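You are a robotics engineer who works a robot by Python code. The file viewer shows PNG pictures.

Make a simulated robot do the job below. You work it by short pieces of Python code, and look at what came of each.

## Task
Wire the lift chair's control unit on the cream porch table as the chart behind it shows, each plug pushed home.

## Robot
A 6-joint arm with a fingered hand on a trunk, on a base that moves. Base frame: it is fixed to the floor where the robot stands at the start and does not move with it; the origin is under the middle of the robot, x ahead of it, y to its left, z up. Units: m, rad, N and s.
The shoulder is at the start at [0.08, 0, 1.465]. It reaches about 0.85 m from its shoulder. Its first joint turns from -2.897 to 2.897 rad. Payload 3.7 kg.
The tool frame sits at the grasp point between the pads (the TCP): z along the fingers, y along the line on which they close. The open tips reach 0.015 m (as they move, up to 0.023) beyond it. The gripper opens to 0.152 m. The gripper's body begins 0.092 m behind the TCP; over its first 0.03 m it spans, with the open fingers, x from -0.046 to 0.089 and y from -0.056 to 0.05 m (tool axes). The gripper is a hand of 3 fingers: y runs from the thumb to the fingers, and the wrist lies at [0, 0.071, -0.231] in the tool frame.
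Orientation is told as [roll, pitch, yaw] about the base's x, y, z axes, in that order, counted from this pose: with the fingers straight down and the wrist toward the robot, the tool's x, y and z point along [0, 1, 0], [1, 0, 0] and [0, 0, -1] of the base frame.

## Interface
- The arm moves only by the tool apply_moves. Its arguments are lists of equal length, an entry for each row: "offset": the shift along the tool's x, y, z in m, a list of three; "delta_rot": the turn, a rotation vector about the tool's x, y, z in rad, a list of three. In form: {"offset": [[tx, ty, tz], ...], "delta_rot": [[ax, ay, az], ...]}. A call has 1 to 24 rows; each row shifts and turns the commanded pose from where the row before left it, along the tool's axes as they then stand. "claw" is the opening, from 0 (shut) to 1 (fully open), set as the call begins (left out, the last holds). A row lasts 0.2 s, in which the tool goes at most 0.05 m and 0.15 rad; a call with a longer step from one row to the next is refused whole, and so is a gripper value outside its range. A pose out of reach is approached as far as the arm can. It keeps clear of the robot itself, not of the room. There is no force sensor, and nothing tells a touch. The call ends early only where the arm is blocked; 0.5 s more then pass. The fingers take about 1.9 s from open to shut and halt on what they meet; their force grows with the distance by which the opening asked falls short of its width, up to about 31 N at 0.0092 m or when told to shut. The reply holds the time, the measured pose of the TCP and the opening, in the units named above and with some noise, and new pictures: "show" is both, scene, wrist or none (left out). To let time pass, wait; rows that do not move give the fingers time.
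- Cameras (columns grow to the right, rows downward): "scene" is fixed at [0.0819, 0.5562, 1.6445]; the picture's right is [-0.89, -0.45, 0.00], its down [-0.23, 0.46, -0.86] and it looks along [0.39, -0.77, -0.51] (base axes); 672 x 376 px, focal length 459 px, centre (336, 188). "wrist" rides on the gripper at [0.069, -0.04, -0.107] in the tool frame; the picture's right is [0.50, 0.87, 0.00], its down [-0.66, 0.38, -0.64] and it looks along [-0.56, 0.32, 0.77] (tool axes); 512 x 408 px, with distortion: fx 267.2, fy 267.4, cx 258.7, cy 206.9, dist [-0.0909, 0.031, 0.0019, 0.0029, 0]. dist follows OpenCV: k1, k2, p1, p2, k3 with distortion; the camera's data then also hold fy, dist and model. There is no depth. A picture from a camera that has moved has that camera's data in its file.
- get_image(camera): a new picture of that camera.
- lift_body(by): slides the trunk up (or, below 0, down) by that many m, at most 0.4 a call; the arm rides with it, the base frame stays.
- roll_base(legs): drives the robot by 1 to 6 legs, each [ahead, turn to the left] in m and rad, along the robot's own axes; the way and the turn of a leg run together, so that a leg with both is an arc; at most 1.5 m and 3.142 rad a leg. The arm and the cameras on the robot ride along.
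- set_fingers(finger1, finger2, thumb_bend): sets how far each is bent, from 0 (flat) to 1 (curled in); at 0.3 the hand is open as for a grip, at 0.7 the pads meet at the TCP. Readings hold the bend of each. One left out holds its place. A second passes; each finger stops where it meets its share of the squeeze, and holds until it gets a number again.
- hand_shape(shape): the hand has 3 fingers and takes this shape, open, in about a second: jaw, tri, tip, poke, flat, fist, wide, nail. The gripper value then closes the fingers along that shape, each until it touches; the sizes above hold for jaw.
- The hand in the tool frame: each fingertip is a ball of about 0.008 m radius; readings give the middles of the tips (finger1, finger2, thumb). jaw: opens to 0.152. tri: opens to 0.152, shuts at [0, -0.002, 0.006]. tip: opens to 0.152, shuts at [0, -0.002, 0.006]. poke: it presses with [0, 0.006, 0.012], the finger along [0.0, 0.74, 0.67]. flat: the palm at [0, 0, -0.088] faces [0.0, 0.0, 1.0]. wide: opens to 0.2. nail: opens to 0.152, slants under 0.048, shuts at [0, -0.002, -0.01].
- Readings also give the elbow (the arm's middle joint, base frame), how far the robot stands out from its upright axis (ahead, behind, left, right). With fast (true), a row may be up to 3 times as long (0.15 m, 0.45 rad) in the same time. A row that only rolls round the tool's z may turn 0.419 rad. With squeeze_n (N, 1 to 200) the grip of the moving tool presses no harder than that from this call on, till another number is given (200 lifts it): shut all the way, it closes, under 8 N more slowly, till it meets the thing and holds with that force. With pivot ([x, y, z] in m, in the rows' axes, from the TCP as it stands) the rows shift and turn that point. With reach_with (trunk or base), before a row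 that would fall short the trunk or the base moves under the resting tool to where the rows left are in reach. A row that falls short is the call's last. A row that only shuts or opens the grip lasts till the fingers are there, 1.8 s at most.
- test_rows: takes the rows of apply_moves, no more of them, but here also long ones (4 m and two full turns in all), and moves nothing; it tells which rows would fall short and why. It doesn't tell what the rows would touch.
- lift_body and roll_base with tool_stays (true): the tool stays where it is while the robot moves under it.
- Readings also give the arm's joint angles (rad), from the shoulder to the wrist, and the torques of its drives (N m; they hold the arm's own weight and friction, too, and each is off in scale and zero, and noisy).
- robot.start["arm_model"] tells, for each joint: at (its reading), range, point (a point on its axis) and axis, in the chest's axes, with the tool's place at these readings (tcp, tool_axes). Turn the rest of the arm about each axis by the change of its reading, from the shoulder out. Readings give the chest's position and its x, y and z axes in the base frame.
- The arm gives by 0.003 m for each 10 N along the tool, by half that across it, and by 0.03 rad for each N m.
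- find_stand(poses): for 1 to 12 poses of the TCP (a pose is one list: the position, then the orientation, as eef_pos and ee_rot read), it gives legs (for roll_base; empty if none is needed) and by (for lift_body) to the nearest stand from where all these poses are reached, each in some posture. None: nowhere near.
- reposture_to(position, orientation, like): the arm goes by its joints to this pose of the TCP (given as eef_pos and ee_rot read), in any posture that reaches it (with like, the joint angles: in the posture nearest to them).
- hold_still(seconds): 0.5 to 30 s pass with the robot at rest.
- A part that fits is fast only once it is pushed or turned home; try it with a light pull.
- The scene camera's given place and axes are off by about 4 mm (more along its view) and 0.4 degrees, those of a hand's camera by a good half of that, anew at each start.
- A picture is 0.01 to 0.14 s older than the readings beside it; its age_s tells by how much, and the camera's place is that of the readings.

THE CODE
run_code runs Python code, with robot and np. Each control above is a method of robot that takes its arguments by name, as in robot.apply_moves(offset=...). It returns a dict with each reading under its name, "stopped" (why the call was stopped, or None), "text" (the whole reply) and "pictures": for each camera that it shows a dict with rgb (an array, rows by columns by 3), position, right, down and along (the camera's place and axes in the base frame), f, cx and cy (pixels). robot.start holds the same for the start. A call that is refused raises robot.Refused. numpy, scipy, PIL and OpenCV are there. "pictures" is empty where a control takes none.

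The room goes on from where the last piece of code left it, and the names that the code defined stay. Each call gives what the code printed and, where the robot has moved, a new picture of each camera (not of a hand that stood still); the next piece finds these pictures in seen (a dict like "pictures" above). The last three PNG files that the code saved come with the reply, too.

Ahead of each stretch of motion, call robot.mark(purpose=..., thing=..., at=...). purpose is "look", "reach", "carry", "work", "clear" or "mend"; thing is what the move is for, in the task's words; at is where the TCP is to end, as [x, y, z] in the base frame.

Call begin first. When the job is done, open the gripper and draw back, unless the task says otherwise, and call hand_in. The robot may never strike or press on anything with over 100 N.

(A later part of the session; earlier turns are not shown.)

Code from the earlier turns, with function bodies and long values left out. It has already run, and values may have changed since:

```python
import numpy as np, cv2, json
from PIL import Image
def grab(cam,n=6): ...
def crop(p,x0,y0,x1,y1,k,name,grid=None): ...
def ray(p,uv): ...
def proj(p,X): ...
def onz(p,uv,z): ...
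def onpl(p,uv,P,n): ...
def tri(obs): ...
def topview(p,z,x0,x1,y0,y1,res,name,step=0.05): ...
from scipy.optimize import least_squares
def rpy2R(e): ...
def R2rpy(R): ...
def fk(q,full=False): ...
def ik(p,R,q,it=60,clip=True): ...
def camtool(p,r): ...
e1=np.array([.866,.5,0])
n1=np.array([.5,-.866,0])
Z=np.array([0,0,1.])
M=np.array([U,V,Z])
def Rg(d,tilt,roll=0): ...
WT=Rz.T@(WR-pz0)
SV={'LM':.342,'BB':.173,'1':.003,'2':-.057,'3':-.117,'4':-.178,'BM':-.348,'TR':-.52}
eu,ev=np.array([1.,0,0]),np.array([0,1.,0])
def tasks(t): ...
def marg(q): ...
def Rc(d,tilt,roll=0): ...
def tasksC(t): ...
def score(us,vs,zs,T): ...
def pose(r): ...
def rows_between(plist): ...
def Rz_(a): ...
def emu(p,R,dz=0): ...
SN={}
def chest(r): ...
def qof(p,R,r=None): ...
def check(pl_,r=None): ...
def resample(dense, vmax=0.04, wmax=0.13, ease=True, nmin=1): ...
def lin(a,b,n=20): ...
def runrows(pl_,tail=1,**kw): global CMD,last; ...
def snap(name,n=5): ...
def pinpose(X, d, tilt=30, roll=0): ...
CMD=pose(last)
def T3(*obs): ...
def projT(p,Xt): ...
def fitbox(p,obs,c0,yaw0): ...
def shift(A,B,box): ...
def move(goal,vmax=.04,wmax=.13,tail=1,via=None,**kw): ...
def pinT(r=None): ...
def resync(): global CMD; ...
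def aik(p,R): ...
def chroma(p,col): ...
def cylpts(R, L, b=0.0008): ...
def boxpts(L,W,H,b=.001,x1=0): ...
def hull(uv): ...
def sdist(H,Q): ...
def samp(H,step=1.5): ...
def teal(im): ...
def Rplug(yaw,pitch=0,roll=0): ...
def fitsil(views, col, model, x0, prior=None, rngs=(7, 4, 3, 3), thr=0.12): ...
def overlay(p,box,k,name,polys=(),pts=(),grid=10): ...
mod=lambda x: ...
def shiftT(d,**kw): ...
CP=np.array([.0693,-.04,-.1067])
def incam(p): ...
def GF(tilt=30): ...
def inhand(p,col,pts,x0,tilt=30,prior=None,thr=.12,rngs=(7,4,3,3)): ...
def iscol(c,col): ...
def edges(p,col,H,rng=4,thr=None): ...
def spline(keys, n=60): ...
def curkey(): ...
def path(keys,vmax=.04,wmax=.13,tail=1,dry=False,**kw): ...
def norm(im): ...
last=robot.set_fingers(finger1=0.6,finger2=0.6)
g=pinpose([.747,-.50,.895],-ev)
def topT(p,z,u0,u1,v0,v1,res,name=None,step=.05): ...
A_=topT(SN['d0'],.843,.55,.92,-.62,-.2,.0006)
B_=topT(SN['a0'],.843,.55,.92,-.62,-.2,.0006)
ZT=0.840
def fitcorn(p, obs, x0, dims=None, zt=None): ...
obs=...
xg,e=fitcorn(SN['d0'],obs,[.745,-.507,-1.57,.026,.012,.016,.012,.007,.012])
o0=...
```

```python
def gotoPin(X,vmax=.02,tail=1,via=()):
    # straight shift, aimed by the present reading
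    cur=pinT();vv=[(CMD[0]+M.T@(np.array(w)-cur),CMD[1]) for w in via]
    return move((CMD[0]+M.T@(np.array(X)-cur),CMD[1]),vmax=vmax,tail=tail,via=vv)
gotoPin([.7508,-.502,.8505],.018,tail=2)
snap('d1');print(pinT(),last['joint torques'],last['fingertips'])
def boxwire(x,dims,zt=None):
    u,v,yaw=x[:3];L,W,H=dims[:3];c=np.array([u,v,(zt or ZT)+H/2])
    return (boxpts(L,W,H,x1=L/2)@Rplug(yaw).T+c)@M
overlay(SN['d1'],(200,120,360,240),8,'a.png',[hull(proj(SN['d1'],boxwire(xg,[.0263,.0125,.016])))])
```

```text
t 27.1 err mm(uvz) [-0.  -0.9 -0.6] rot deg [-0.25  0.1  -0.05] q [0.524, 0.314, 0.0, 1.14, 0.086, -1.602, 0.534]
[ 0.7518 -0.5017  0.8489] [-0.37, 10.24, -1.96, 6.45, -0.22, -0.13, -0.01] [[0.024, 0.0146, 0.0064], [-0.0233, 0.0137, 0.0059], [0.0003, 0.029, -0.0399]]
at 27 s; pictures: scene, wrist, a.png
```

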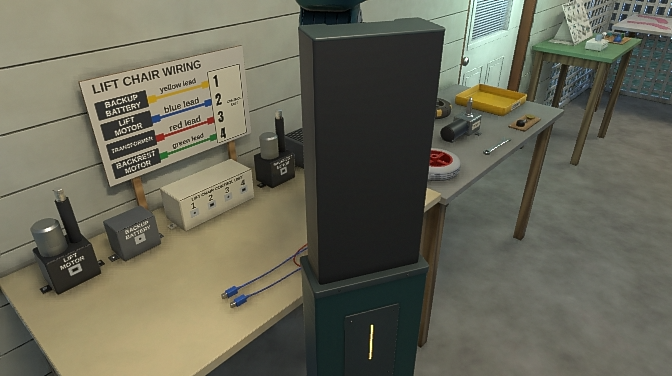

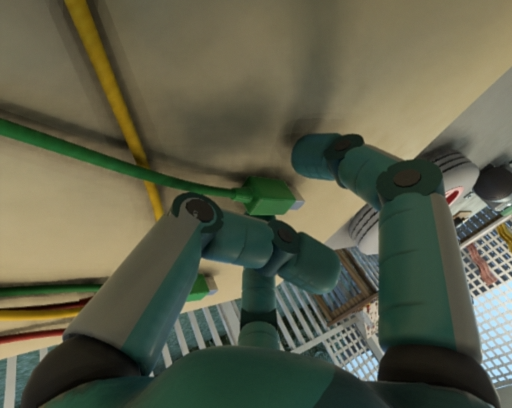

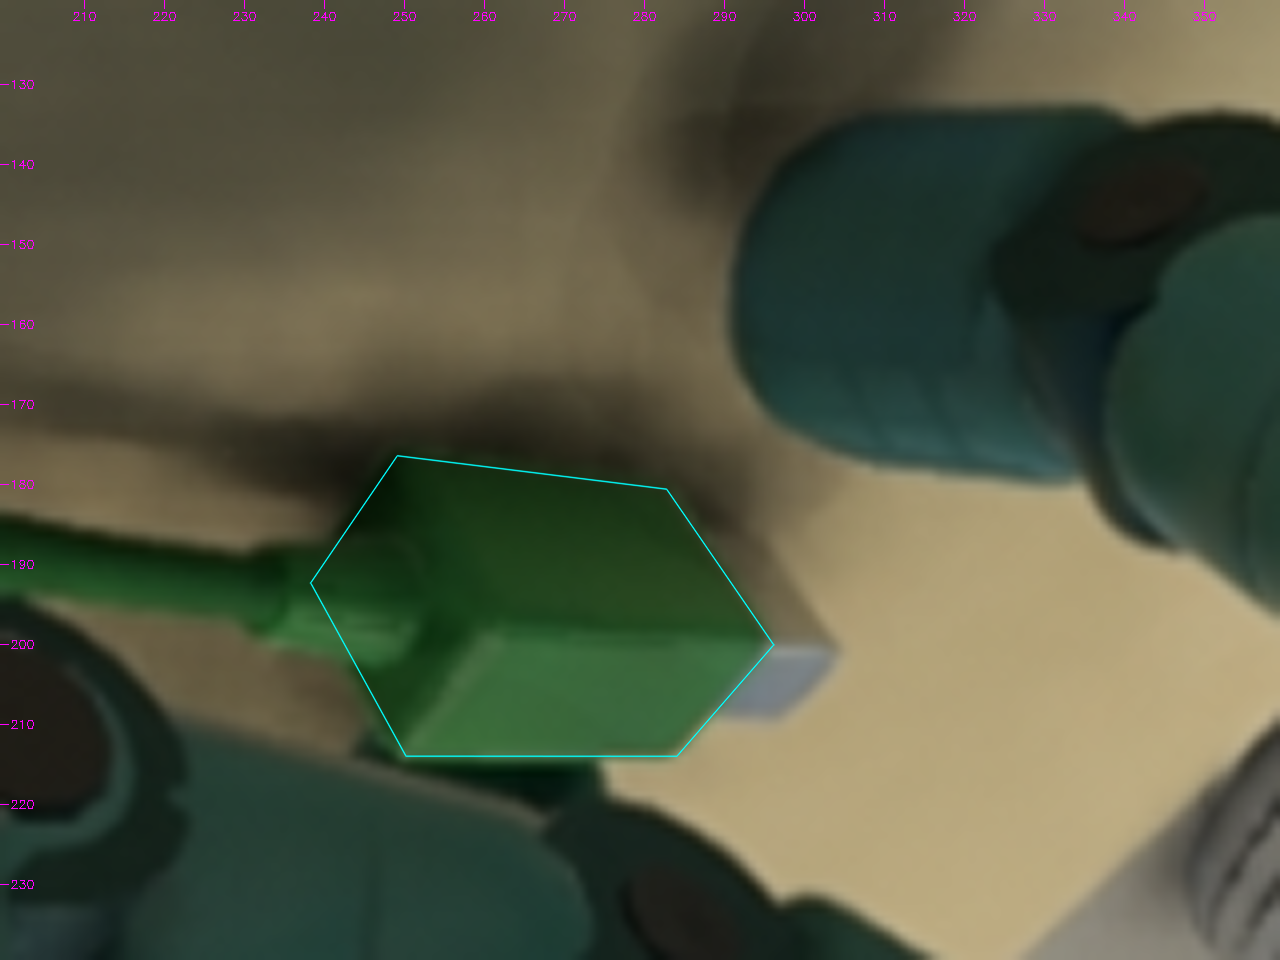

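```python
def steps(ds,tail=1):
    pl_=[CMD];p=CMD[0].copy()
    for d in ds:
        p=p+M.T@np.array(d,float);pl_.append((p,CMD[1]))
    return runrows(pl_,tail=tail)
robot.mark(purpose='work',thing='green lead plug: tip it onto its wide face',at=(CMD[0]+M.T@np.array([.0173,0,.009])).tolist())
steps([[.0028,0,.002],[.0036,0,.0029],[.0036,0,.0021],[.0036,0,.0013],[.0037,0,.0006]],tail=2)
snap('d2');print(pinT())
crop(SN['d2'],180,110,360,250,8,'a.png',10)
```

```text
t 28.8 err mm(uvz) [-1.  -1.8  0.9] rot deg [-0.25  0.1  -0.05] q [0.492, 0.342, 0.0, 1.131, 0.091, -1.616, 0.567]
[ 0.7681 -0.5025  0.8593]
at 29 s; pictures: scene, wrist, a.png
```

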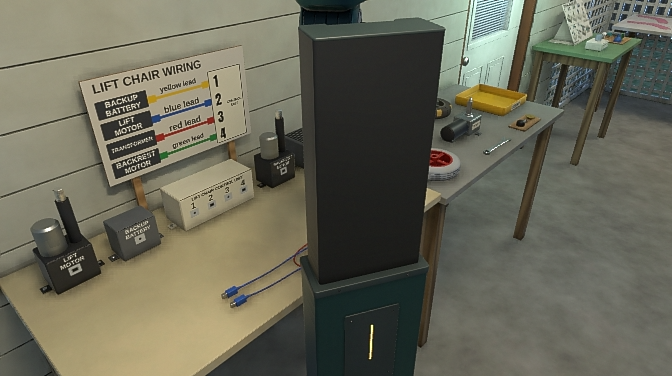

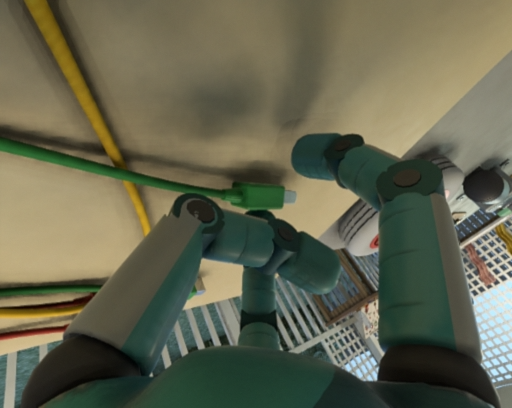

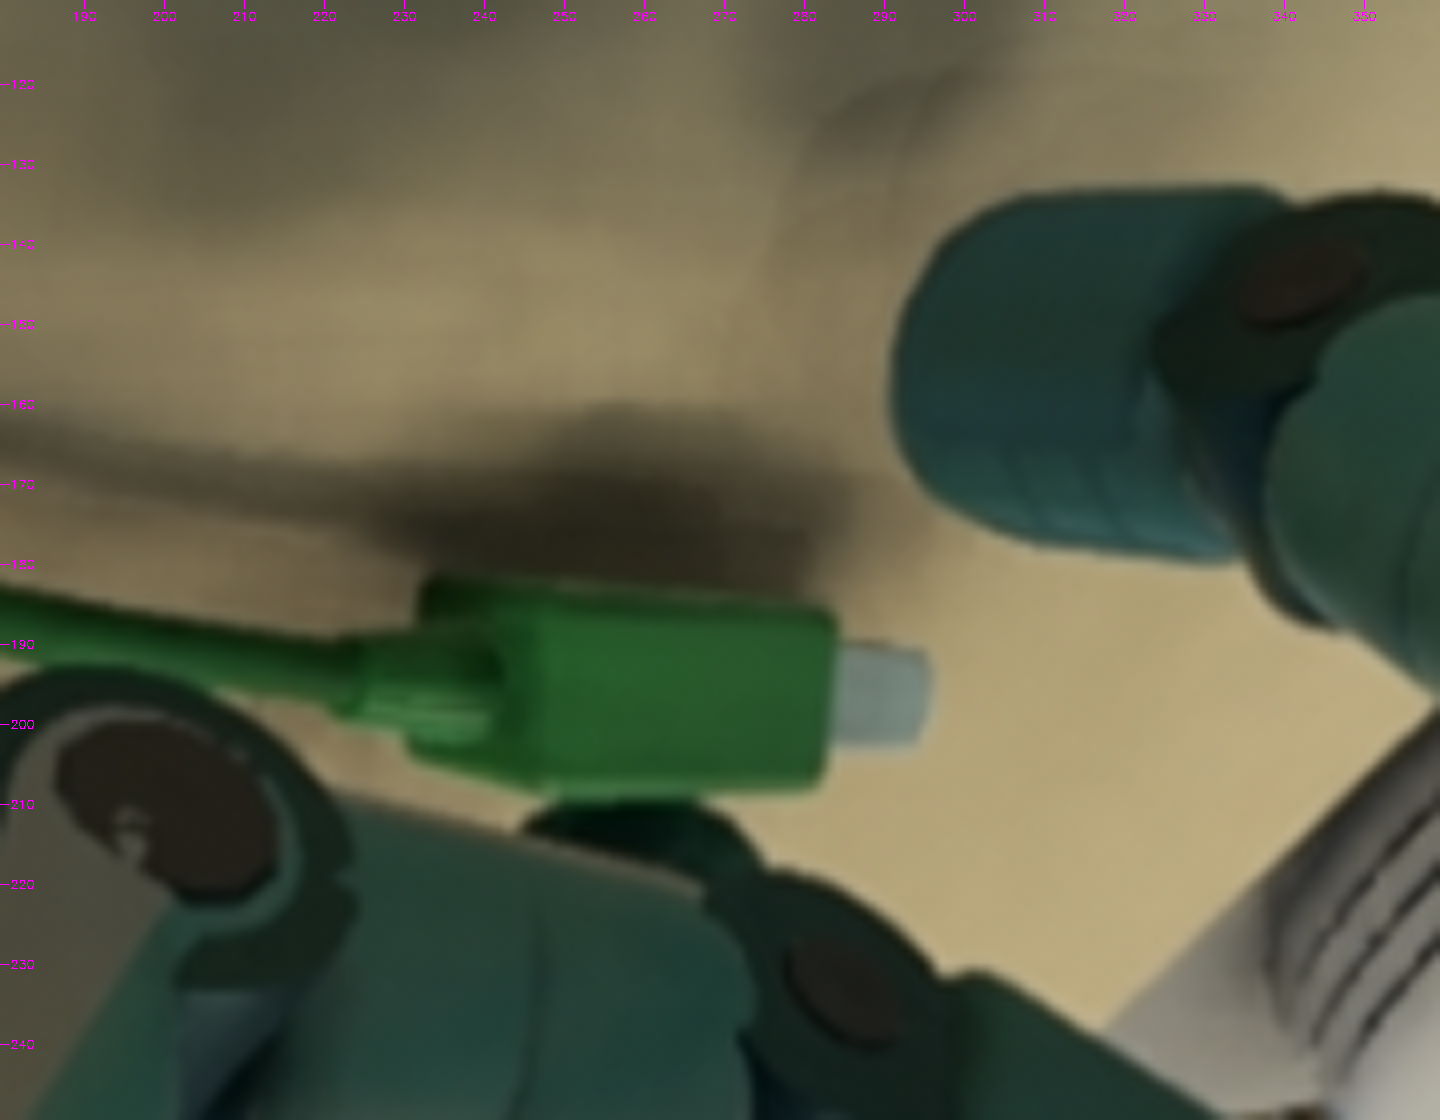

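```python
steps([[.003,0,-.0002],[.003,0,-.0002]],tail=2)
snap('d3');print(pinT(),last['joint torques'])
crop(SN['d3'],180,110,360,250,8,'a.png',10)
```

```text
t 30.3 err mm(uvz) [ 0.2 -1.2  0.9] rot deg [-0.25  0.1  -0.05] q [0.476, 0.354, 0.0, 1.107, 0.093, -1.606, 0.581]
[ 0.7753 -0.5019  0.8589] [-0.53, 11.09, -1.88, 6.35, -0.2, -0.04, -0.01]
at 30 s; pictures: scene, wrist, a.png
```

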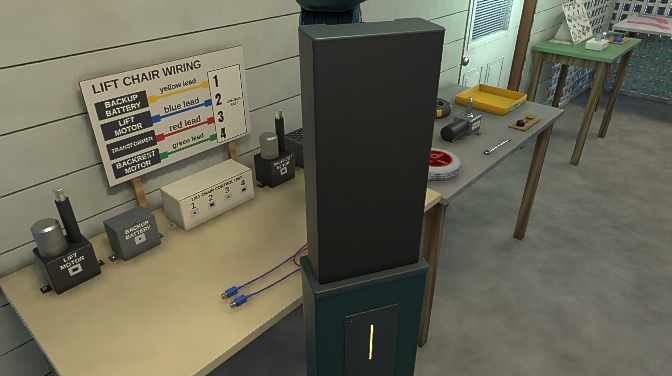

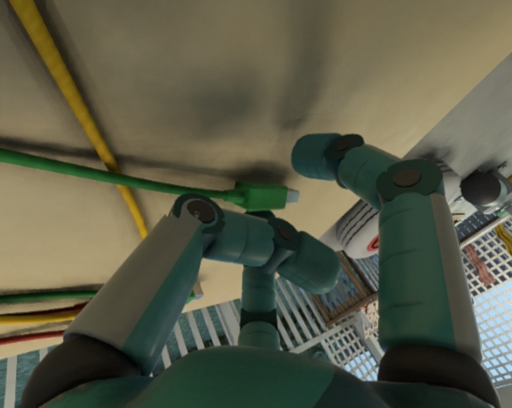

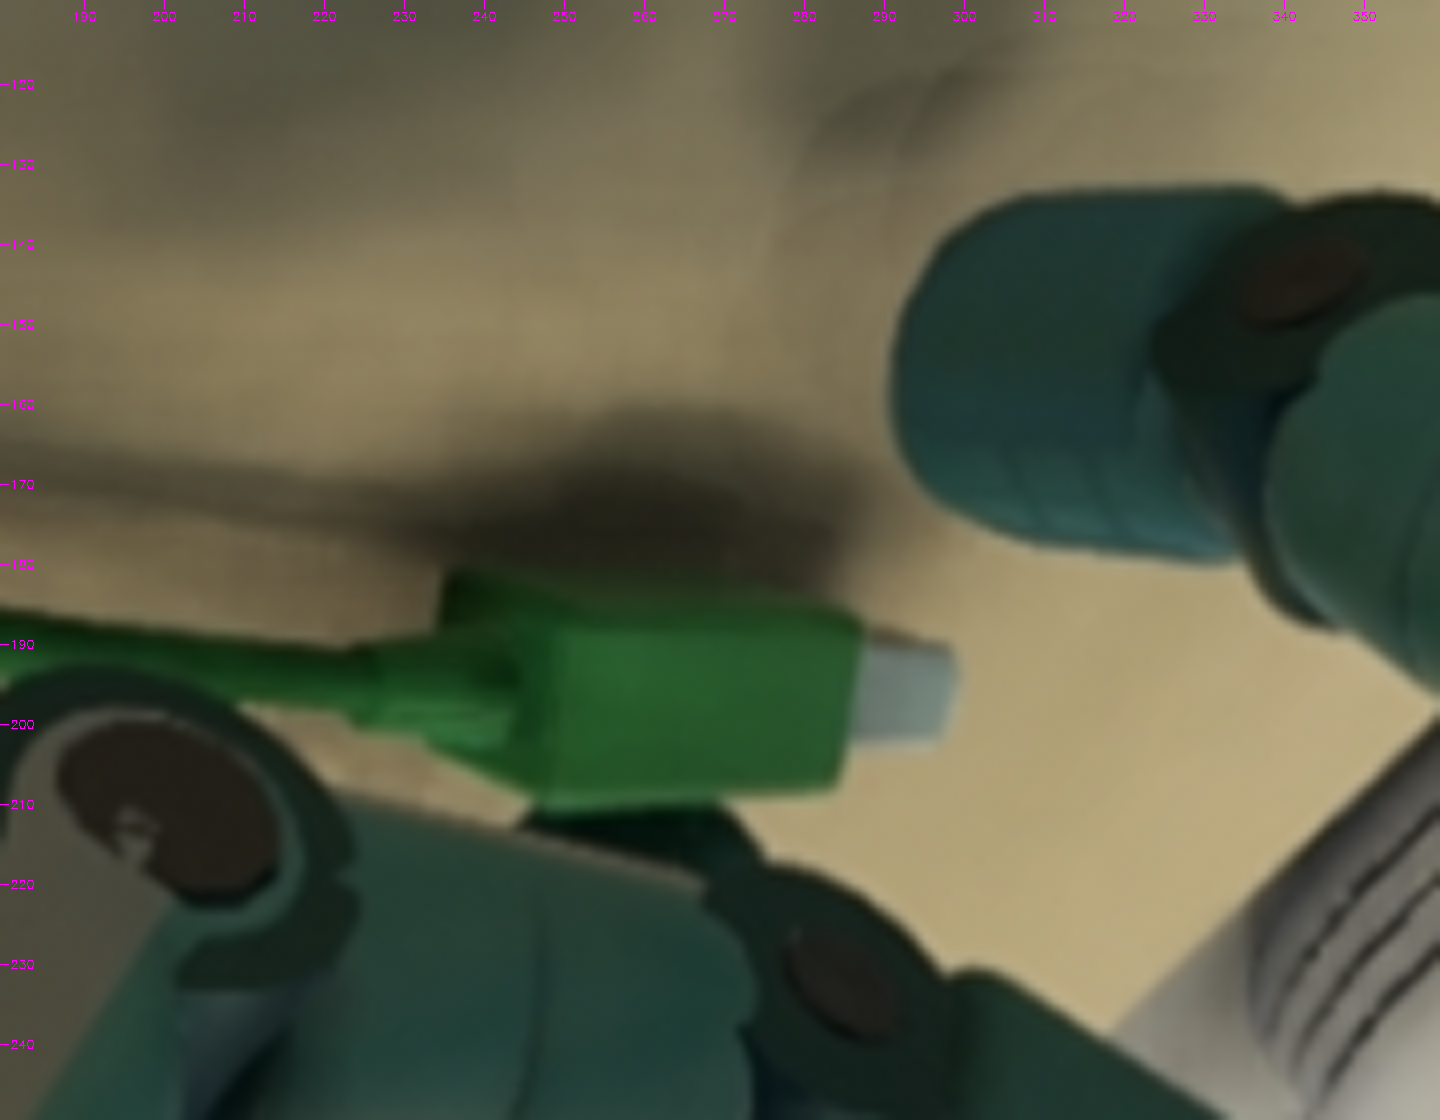

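```python
FD=(.0263,.0125,.016,.012,.0076,.012)   # as it stands: L, W, H, nose l, w, h
def corner(kind,a,b,c,D=FD):
    L,W,H,l,w,h=D
    return np.array([(a-1)*L/2,b*W/2,c*H/2]) if kind=='b' else np.array([l,b*w/2,c*h/2])
def fit6(p,obs,x0,prior,D=FD):
    def f(x):
        R=Rplug(x[3],x[4],x[5])
        return np.r_[np.concatenate([projT(p,x[:3]+R@corner(*k,D))[0]-uv for k,uv in obs]),prior(x)]
    o=least_squares(f,x0);return o.x,np.abs(o.fun).max()
def ontable(x):
    R=Rplug(x[3],x[4],x[5]);zz=[(x[:3]+R@corner('b',a,b,c))[2] for a in(1,-1) for b in(1,-1) for c in(1,-1)]
    return np.array([(min(zz)-ZT)*2000,x[4]*20])
for n,ob in (('d2',[(('b',-1,1,1),(245.5,186)),(('b',-1,-1,1),(246,209.7)),(('b',1,1,1),(284,185.5)),(('b',1,-1,1),(282,208.3)),(('b',-1,1,-1),(232.3,181)),(('b',-1,-1,-1),(229.8,203.7)),(('n',1,1,1),(296,191)),(('n',1,-1,1),(295,202.7))]),
             ('d3',[(('b',-1,1,1),(249.5,188)),(('b',-1,-1,1),(247.7,211.3)),(('b',1,1,1),(287.7,187)),(('b',1,-1,1),(284.3,208.3)),(('b',-1,1,-1),(235.5,180.3)),(('b',-1,-1,-1),(232.3,202.7)),(('n',1,1,1),(299.3,191)),(('n',1,-1,1),(297.3,202.7))])):
    x,e=fit6(SN[n],ob,[.755,-.518,.85,-1.57,0,-.7],ontable);print(n,x[:3],np.degrees(x[3:]),e)
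ims=[cv2.resize(norm(SN[n]['rgb'][260:320,160:240]),None,fx=6,fy=6,interpolation=cv2.INTER_CUBIC) for n in('d1','d2','d3')]
Image.fromarray(np.hstack(ims)).save('a.png')
for nm,uv,off in[('pin3',(302,160),.009),('pin2',(348,195),.011)]:
    X=onpl(incam(SN['c0']),uv,n1*off,n1);print('loaded f1',nm,X@e1,X[2])
print(M@onz(SN['d1'],(208,285),.848))
```

```text
d2 [ 0.7563 -0.5178  0.8502] [-85.76     0.6956 -37.1248] 1.7569522915391929
d3 [ 0.7636 -0.5185  0.8502] [-84.3387   0.5991 -31.3321] 1.0330219876401543
loaded f1 pin3 0.026949271192077993 -0.00514722751050492
loaded f1 pin2 0.03894286007365558 -0.0401578888513691
[ 0.6442 -0.5127  0.848 ]
at 30 s; pictures: a.png
```

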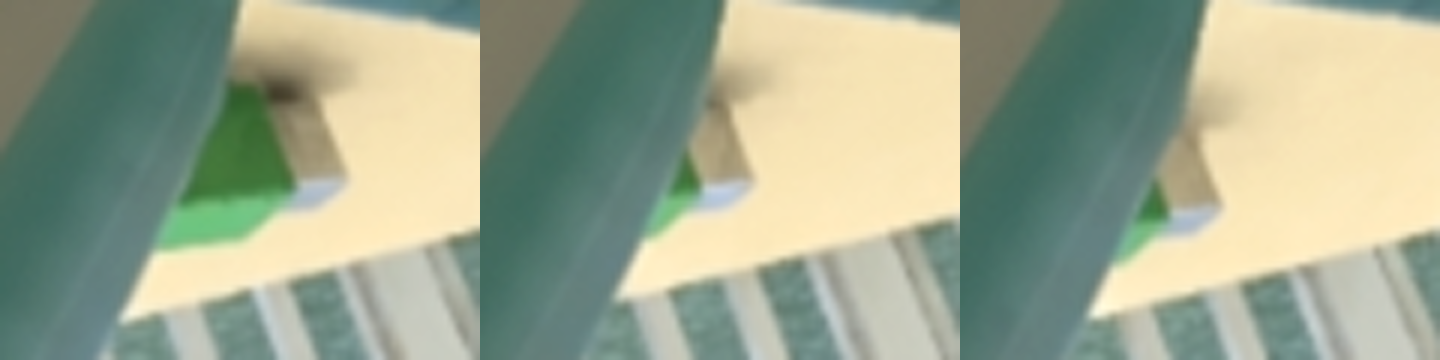

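```python
steps([[.002,0,.0012],[.0025,0,.0008],[.003,0,.0003]],tail=2)
snap('d4');print(pinT(),last['joint torques'])
crop(SN['d4'],180,110,360,250,8,'a.png',10)
```

```text
t 31.5 err mm(uvz) [-1.2 -2.8  0.6] rot deg [-0.25  0.1  -0.05] q [0.463, 0.368, 0.0, 1.094, 0.096, -1.604, 0.595]
[ 0.7814 -0.5036  0.8609] [-0.38, 11.0, -1.97, 6.13, -0.24, -0.06, -0.02]
at 32 s; pictures: scene, wrist, a.png
```

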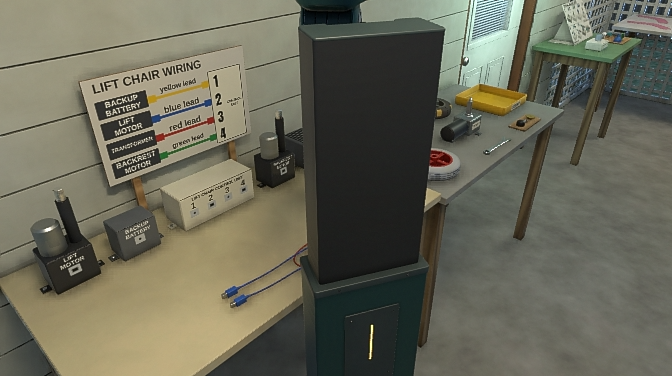

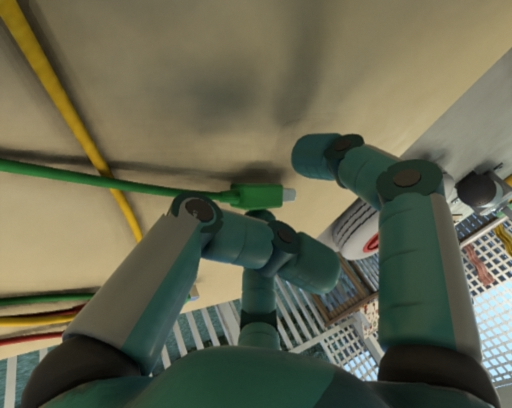

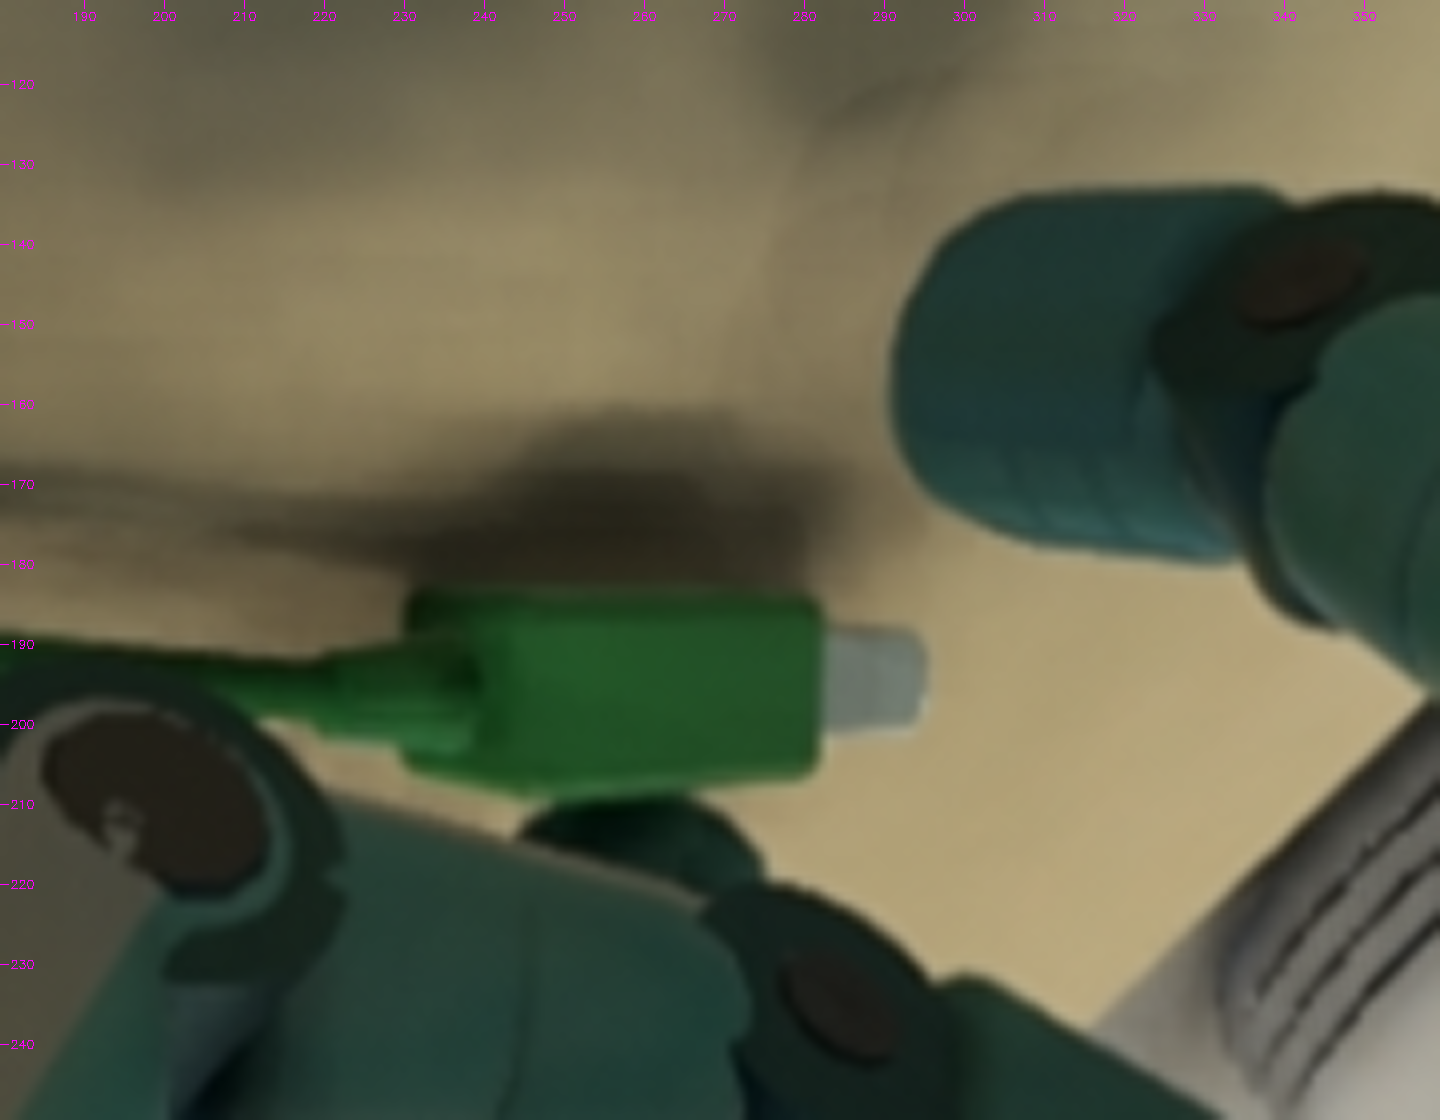

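```python
steps([[.0025,0,-.0007],[.003,0,-.0006],[.004,0,-.0009],[.0035,0,-.001]],tail=2)
snap('d5');print(pinT(),last['joint torques'],last['fingertips'])
crop(SN['d5'],160,110,360,320,6,'a.png',10)
```

```text
t 33.2 err mm(uvz) [-2.4 -2.7  0.4] rot deg [-0.25  0.1  -0.05] q [0.438, 0.4, 0.0, 1.028, 0.099, -1.569, 0.616]
[ 0.7932 -0.5035  0.8575] [-0.36, 11.65, -1.93, 6.31, -0.23, -0.11, -0.02] [[0.024, 0.0146, 0.0064], [-0.0229, 0.0137, 0.0057], [0.0003, 0.029, -0.0399]]
at 33 s; pictures: scene, wrist, a.png
```

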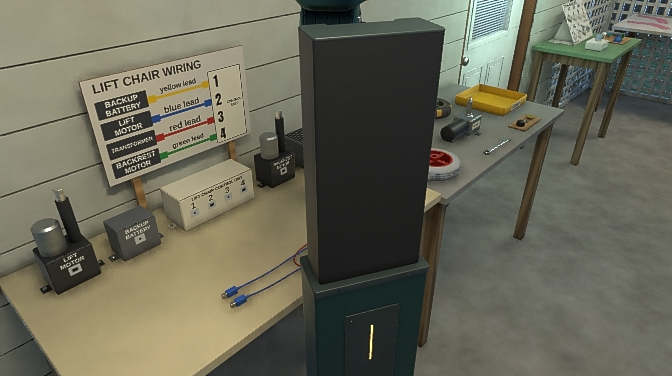

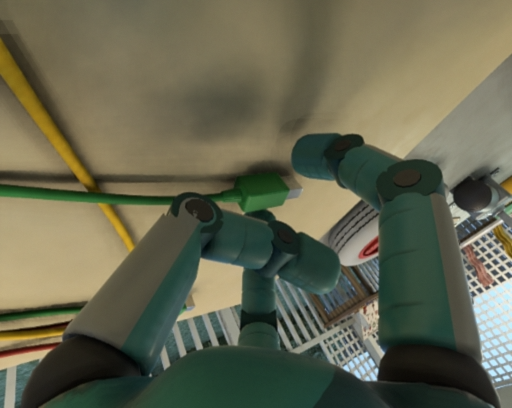

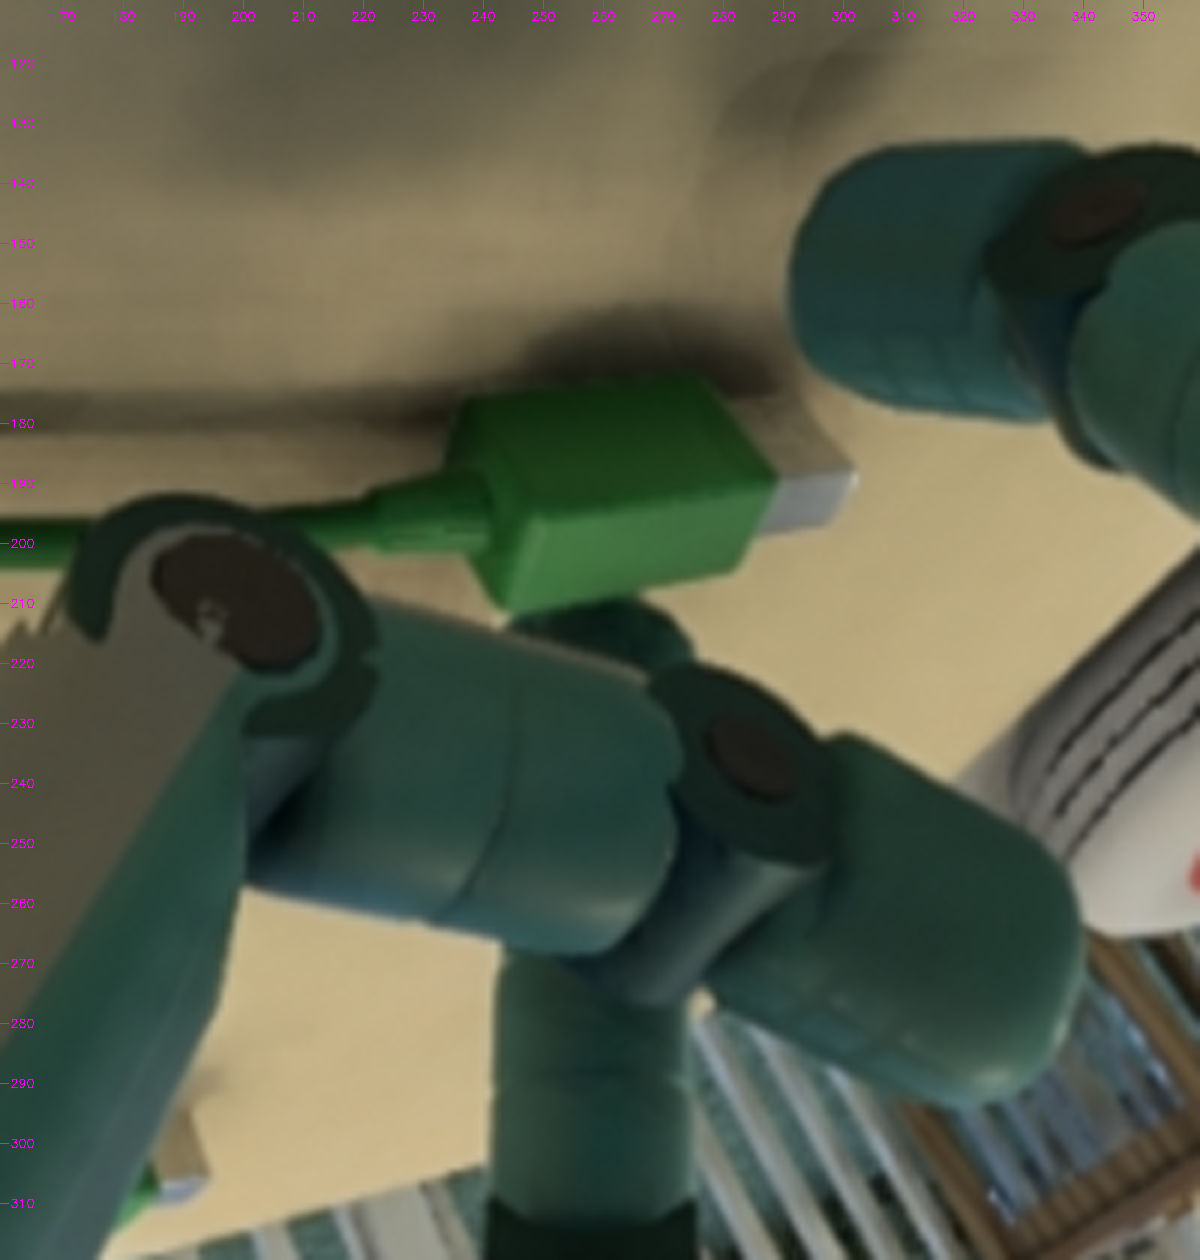

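```python
cC,cA=chest(last)
def allq(p,R,zs):
    c=cC.copy();c[2]=zs
    return aik(cA.T@(p-c),cA.T@R)
def elbow(q,zs):
    c=cC.copy();c[2]=zs
    return M@(c+cA@fk(q,True)[2][3])
for k in('LM','2','4','BM'):
    for t in(30,45,55):
        for roll in(86,):
            p,R=pinpose([.975,SV[k],.891],eu,t,roll)
            w=M@(p+R@WT);s_=''
            for zs in(1.25,1.3,1.35,1.4,1.45):
                sol=allq(p,R,zs)
                if sol:
                    q=max(sol,key=marg);s_+=' | %.2f m%.2f e%.2f %s'%(zs,marg(q),elbow(q,zs)[2],np.round(q[[3,4,5,6]],1))
            print(k,t,'wrist',np.round(w,2),'camz %.2f'%(p+R@CP)[2],s_)
print()
for X,yaw in(([.78,-.5,.87],-90),([.80,-.3,.87],0),([.8,-.4,.87],-45),([.69,.11,.87],90),([.75,.15,.87],45),([.78,.1,.87],0)):
  for roll in(60,90,-60):
    a=np.radians(yaw);p,R=pinpose(X,[np.cos(a),np.sin(a),0],30,roll);s_=''
    for zs in(1.3,1.38,1.46):
        sol=allq(p,R,zs)
        if sol:
            q=max(sol,key=marg);s_+=' | %.2f m%.2f e%.2f %s'%(zs,marg(q),elbow(q,zs)[2],np.round(q[[3,4,5,6]],1))
    print(X,yaw,roll,np.round(M@(p+R@WT),2),s_)
```

```text
LM 30 wrist [0.91 0.11 0.91] camz 0.97  | 1.25 m0.78 e0.94 [ 1.2  1.5 -1.2  0. ] | 1.30 m0.78 e1.00 [ 0.9  1.6 -1.2 -0.2] | 1.35 m0.30 e1.09 [ 0.3  1.7 -1.3 -0.6]
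LM 45 wrist [0.85 0.13 0.91] camz 0.96  | 1.25 m1.16 e0.93 [ 1.4  1.4 -0.8  0.1] | 1.30 m1.11 e0.98 [ 1.1  1.6 -0.8 -0.2] | 1.35 m0.76 e1.04 [ 0.8  1.8 -0.9 -0.5]
LM 55 wrist [0.82 0.16 0.9 ] camz 0.96  | 1.25 m1.14 e0.92 [ 1.4  1.3 -0.6  0.2] | 1.30 m1.15 e0.98 [ 1.2  1.7 -0.6 -0.2] | 1.35 m0.82 e1.04 [ 0.9  2.  -0.6 -0.6]
2 30 wrist [ 0.91 -0.29  0.91] camz 0.97  | 1.25 m-0.23 e0.94 [ 1.2  1.5 -2.2 -0. ] | 1.30 m-0.20 e1.00 [ 1.   1.3 -2.2 -0.3] | 1.35 m-0.07 e1.08 [ 0.5  1.1 -2.1 -0.7]
2 45 wrist [ 0.85 -0.27  0.91] camz 0.96  | 1.25 m0.01 e0.92 [ 1.5  1.5 -2.   0.1] | 1.30 m0.02 e0.97 [ 1.3  1.4 -2.  -0.2] | 1.35 m0.06 e1.03 [ 1.   1.4 -1.9 -0.4] | 1.40 m0.16 e1.10 [ 0.4  1.2 -1.8 -0.8]
2 55 wrist [ 0.82 -0.24  0.9 ] camz 0.96  | 1.25 m0.19 e0.91 [ 1.7  1.5 -1.8  0.1] | 1.30 m0.21 e0.96 [ 1.5  1.5 -1.8 -0.1] | 1.35 m0.23 e1.01 [ 1.2  1.4 -1.8 -0.3] | 1.40 m0.27 e1.07 [ 0.8  1.4 -1.7 -0.6]
4 30 wrist [ 0.91 -0.41  0.91] camz 0.97  | 1.25 m-0.41 e1.00 [ 0.7  1.2 -2.4 -0.4]
4 45 wrist [ 0.85 -0.39  0.91] camz 0.96  | 1.25 m-0.24 e0.95 [ 1.2  1.5 -2.2 -0.1] | 1.30 m-0.19 e1.00 [ 0.9  1.3 -2.2 -0.4]
4 55 wrist [ 0.82 -0.36  0.9 ] camz 0.96  | 1.25 m-0.09 e0.93 [ 1.4  1.5 -2.1 -0. ] | 1.30 m-0.06 e0.98 [ 1.1  1.4 -2.1 -0.2] | 1.35 m-0.00 e1.04 [ 0.8  1.3 -2.  -0.5]
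BM 30 wrist [ 0.91 -0.58  0.91] camz 0.97 
BM 45 wrist [ 0.85 -0.56  0.91] camz 0.96 
BM 55 wrist [ 0.82 -0.53  0.9 ] camz 0.96 

[0.78, -0.5, 0.87] -90 60 [ 0.58 -0.44  0.99]  | 1.30 m0.22 e0.97 [ 1.7  1.1 -1.8  0.2] | 1.38 m0.38 e1.05 [ 1.3  1.  -1.6 -0. ] | 1.46 m0.57 e1.14 [ 0.8  1.1 -1.4 -0.4]
[0.78, -0.5, 0.87] -90 90 [ 0.54 -0.44  0.87]  | 1.30 m0.25 e0.97 [ 1.1  1.5 -1.8 -0.3]
[0.78, -0.5, 0.87] -90 -60 [ 0.98 -0.44  0.99] 
[0.8, -0.3, 0.87] 0 60 [ 0.74 -0.5   0.99]  | 1.30 m-0.62 e1.01 [ 1.2  0.4 -2.6 -1. ] | 1.38 m-0.24 e1.11 [ 0.6  0.3 -2.2 -1.2]
[0.8, -0.3, 0.87] 0 90 [ 0.74 -0.54  0.87] 
[0.8, -0.3, 0.87] 0 -60 [ 0.74 -0.1   0.99]  | 1.30 m0.15 e0.97 [ 2.1 -1.1 -1.9 -0.2] | 1.38 m0.30 e1.04 [ 1.8 -1.  -1.7  0.1] | 1.46 m0.46 e1.12 [ 1.4 -1.  -1.6  0.3]
[0.8, -0.4, 0.87] -45 60 [ 0.61 -0.5   0.99]  | 1.30 m-0.35 e0.99 [ 1.4  1.  -2.4 -0.3] | 1.38 m-0.13 e1.07 [ 1.   0.8 -2.1 -0.6]
[0.8, -0.4, 0.87] -45 90 [ 0.59 -0.52  0.87]  | 1.30 m-0.27 e1.04 [ 0.4  1.  -2.3 -0.8]
[0.8, -0.4, 0.87] -45 -60 [ 0.9  -0.21  0.99]  | 1.30 m-0.24 e0.97 [ 1.6 -1.1 -2.2  0.1] | 1.38 m-0.06 e1.06 [ 1.2 -0.9 -2.1  0.4] | 1.46 m0.25 e1.16 [ 0.6 -0.8 -1.8  0.7]
[0.69, 0.11, 0.87] 90 60 [0.89 0.05 0.99]  | 1.30 m-0.76 e0.97 [ 1.5  0.5 -2.8 -0.9] | 1.38 m-0.46 e1.06 [ 1.2  0.3 -2.5 -1.2] | 1.46 m0.01 e1.17 [ 0.5  0.2 -2.  -1.3]
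[0.69, 0.11, 0.87] 90 90 [0.93 0.05 0.87]  | 1.30 m-0.69 e1.01 [ 0.7  0.4 -2.7 -1.2]
[0.69, 0.11, 0.87] 90 -60 [0.49 0.05 0.99]  | 1.30 m-0.19 e0.97 [ 2.2 -1.1 -2.2  0.1] | 1.38 m-0.03 e1.05 [ 1.9 -0.9 -2.   0.3] | 1.46 m0.16 e1.12 [ 1.5 -0.8 -1.8  0.6]
[0.75, 0.15, 0.87] 45 60 [ 0.85 -0.04  0.99]  | 1.30 m-0.37 e0.96 [ 1.8  1.1 -2.4 -0.1] | 1.38 m-0.19 e1.04 [ 1.5  0.9 -2.2 -0.4] | 1.46 m0.06 e1.13 [ 1.   0.7 -1.9 -0.7]
[0.75, 0.15, 0.87] 45 90 [ 0.87 -0.06  0.87]  | 1.30 m-0.38 e0.97 [ 1.2  1.3 -2.4 -0.4] | 1.38 m-0.14 e1.07 [ 0.4  0.9 -2.2 -1. ]
[0.75, 0.15, 0.87] 45 -60 [0.56 0.25 0.99]  | 1.30 m-0.49 e0.97 [ 1.6 -1.  -2.5  0.3] | 1.38 m-0.28 e1.05 [ 1.3 -0.7 -2.3  0.6] | 1.46 m0.04 e1.14 [ 0.8 -0.6 -2.   0.9]
[0.78, 0.1, 0.87] 0 60 [ 0.72 -0.1   0.99]  | 1.30 m0.13 e0.97 [ 2.2  1.1 -1.9  0.2] | 1.38 m0.28 e1.05 [ 1.8  1.  -1.7 -0.1] | 1.46 m0.44 e1.12 [ 1.5  1.  -1.6 -0.4]
[0.78, 0.1, 0.87] 0 90 [ 0.72 -0.14  0.87]  | 1.30 m0.05 e0.97 [ 1.7  1.5 -2.  -0.3] | 1.38 m0.10 e1.04 [ 1.2  1.3 -1.9 -0.6]
[0.78, 0.1, 0.87] 0 -60 [0.72 0.3  0.99]  | 1.30 m-0.66 e1.00 [ 1.2 -0.4 -2.7  1. ] | 1.38 m-0.31 e1.10 [ 0.8 -0.2 -2.3  1.2]
at 33 s; pictures: none, as the robot has not moved
```

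```python
PL=np.array([0,.0072,.012])  # loaded pinch
def handballs(state='loaded'):
    F={'loaded':[(.04,-.088),(.039,-.040),(.027,-.005),(.0143,.012)],'near':[(.04,-.088),(.05,-.039),(.036,-.004),(.018,.006)],'open':[(.04,-.088),(.054,-.040),(.044,-.005),(.027,.006)]}[state]
    B=[]
    def chain(P_,rs,tag):
        for (a,b),(ra,rb) in zip(zip(P_[:-1],P_[1:]),zip(rs[:-1],rs[1:])):
            for t in np.linspace(0,1,5): B.append((a+(b-a)*t,ra+(rb-ra)*t,tag))
    for sx in(1,-1): chain([np.array([sx*.866*r_,.5*r_,z]) for r_,z in F],[.012,.011,.010,.009],'f')
    chain([np.array([0,y,z]) for y,z in[(-.04,-.088),(-.032,-.04),(.004,-.028),(.029,-.04)]],[.012,.011,.010,.009],'f')
    B.append((np.array([0,0,-.115]),.052,'b'));B.append((CP+[0.003,-.002,-.005],.02,'c'))
    chain([np.array([0,.01,-.15]),WT],[.045,.052],'b')
    return B
def lowest(p,R,state='loaded'):
    o={}
    for c,r_,tag in handballs(state): o[tag]=min(o.get(tag,9),(p+R@c)[2]-r_-ZT)
    return o
def gpose(X,yaw,pitch,roll,tilt,pt=PL):
    a,b=np.radians(yaw),np.radians(pitch)
    R=M.T@Rc([np.cos(a)*np.cos(b),np.sin(a)*np.cos(b),np.sin(b)],tilt,roll);return M.T@np.array(X)-R@pt,R
for tilt in(30,40):
  for pitch in(-25,-35,-45):
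    for roll in(-75,-85):
        p,R=gpose([.86,-.22,ZT],0,pitch,roll,tilt);lo=lowest(p,R);lo2=lowest(p,R,'near')
        h=max(-lo['f']+.001,-lo['b']+.01,-lo['c']+.01)
        s_=''
        for yaw in(0,-20,-40):
            p,R=gpose([.86,-.22,ZT+h],yaw,pitch,roll,tilt);sol=allq(p,R,1.465)
            if sol: q=max(sol,key=marg);s_+=' | y%d m%.2f %s'%(yaw,marg(q),np.round(q[[3,4,5,6]],1))
        print(tilt,pitch,roll,{k:round(v*1e3) for k,v in lo.items()},round(lo2['f']*1e3),'h %.0f nose gap %.0f'%(h*1e3,h*1e3+30*np.sin(np.radians(pitch))-4),np.round(M@(p+R@WT),2),s_)
```

```text
30 -25 -75 {'f': -25, 'b': 2, 'c': -20} -33 h 30 nose gap 13 [ 0.98 -0.02  0.95]  | y0 m0.04 [ 0.7 -1.  -2.   0.3]
30 -25 -85 {'f': -31, 'b': -14, 'c': -35} -42 h 45 nose gap 28 [ 0.98 -0.    0.93]  | y0 m0.04 [ 0.4 -1.1 -2.   0.5]
30 -35 -75 {'f': -23, 'b': 11, 'c': 0} -31 h 24 nose gap 3 [ 1.   -0.03  0.95]  | y0 m0.04 [ 0.6 -1.  -2.   0.2]
30 -35 -85 {'f': -26, 'b': -4, 'c': -13} -37 h 27 nose gap 6 [ 0.98 -0.01  0.92] 
30 -45 -75 {'f': -21, 'b': 17, 'c': 20} -29 h 22 nose gap -4 [ 1.01 -0.04  0.95] 
30 -45 -85 {'f': -23, 'b': 4, 'c': 8} -32 h 24 nose gap -1 [ 0.99 -0.01  0.93] 
40 -25 -75 {'f': -24, 'b': 7, 'c': -19} -32 h 29 nose gap 12 [ 0.95 -0.01  0.97]  | y0 m0.14 [ 1.  -1.1 -1.9  0.2] | y-20 m0.03 [ 0.5 -0.8 -2.   0.5]
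40 -25 -85 {'f': -28, 'b': -8, 'c': -31} -38 h 41 nose gap 24 [0.94 0.01 0.94]  | y0 m0.11 [ 0.9 -1.2 -1.9  0.3]
40 -35 -75 {'f': -21, 'b': 18, 'c': 3} -29 h 22 nose gap 1 [ 0.96 -0.02  0.97]  | y0 m0.11 [ 1.  -1.1 -1.9  0. ] | y-20 m0.04 [ 0.4 -0.8 -2.   0.3]
40 -35 -85 {'f': -24, 'b': 5, 'c': -7} -33 h 25 nose gap 4 [0.95 0.   0.94]  | y0 m0.12 [ 0.8 -1.2 -1.9  0.1]
40 -45 -75 {'f': -19, 'b': 27, 'c': 25} -26 h 20 nose gap -6 [ 0.97 -0.03  0.98]  | y0 m0.08 [ 1.  -1.1 -1.9 -0.2]
40 -45 -85 {'f': -21, 'b': 15, 'c': 16} -29 h 22 nose gap -3 [ 0.96 -0.01  0.95]  | y0 m0.11 [ 0.8 -1.2 -1.9 -0.1]
at 33 s; pictures: none, as the robot has not moved
```

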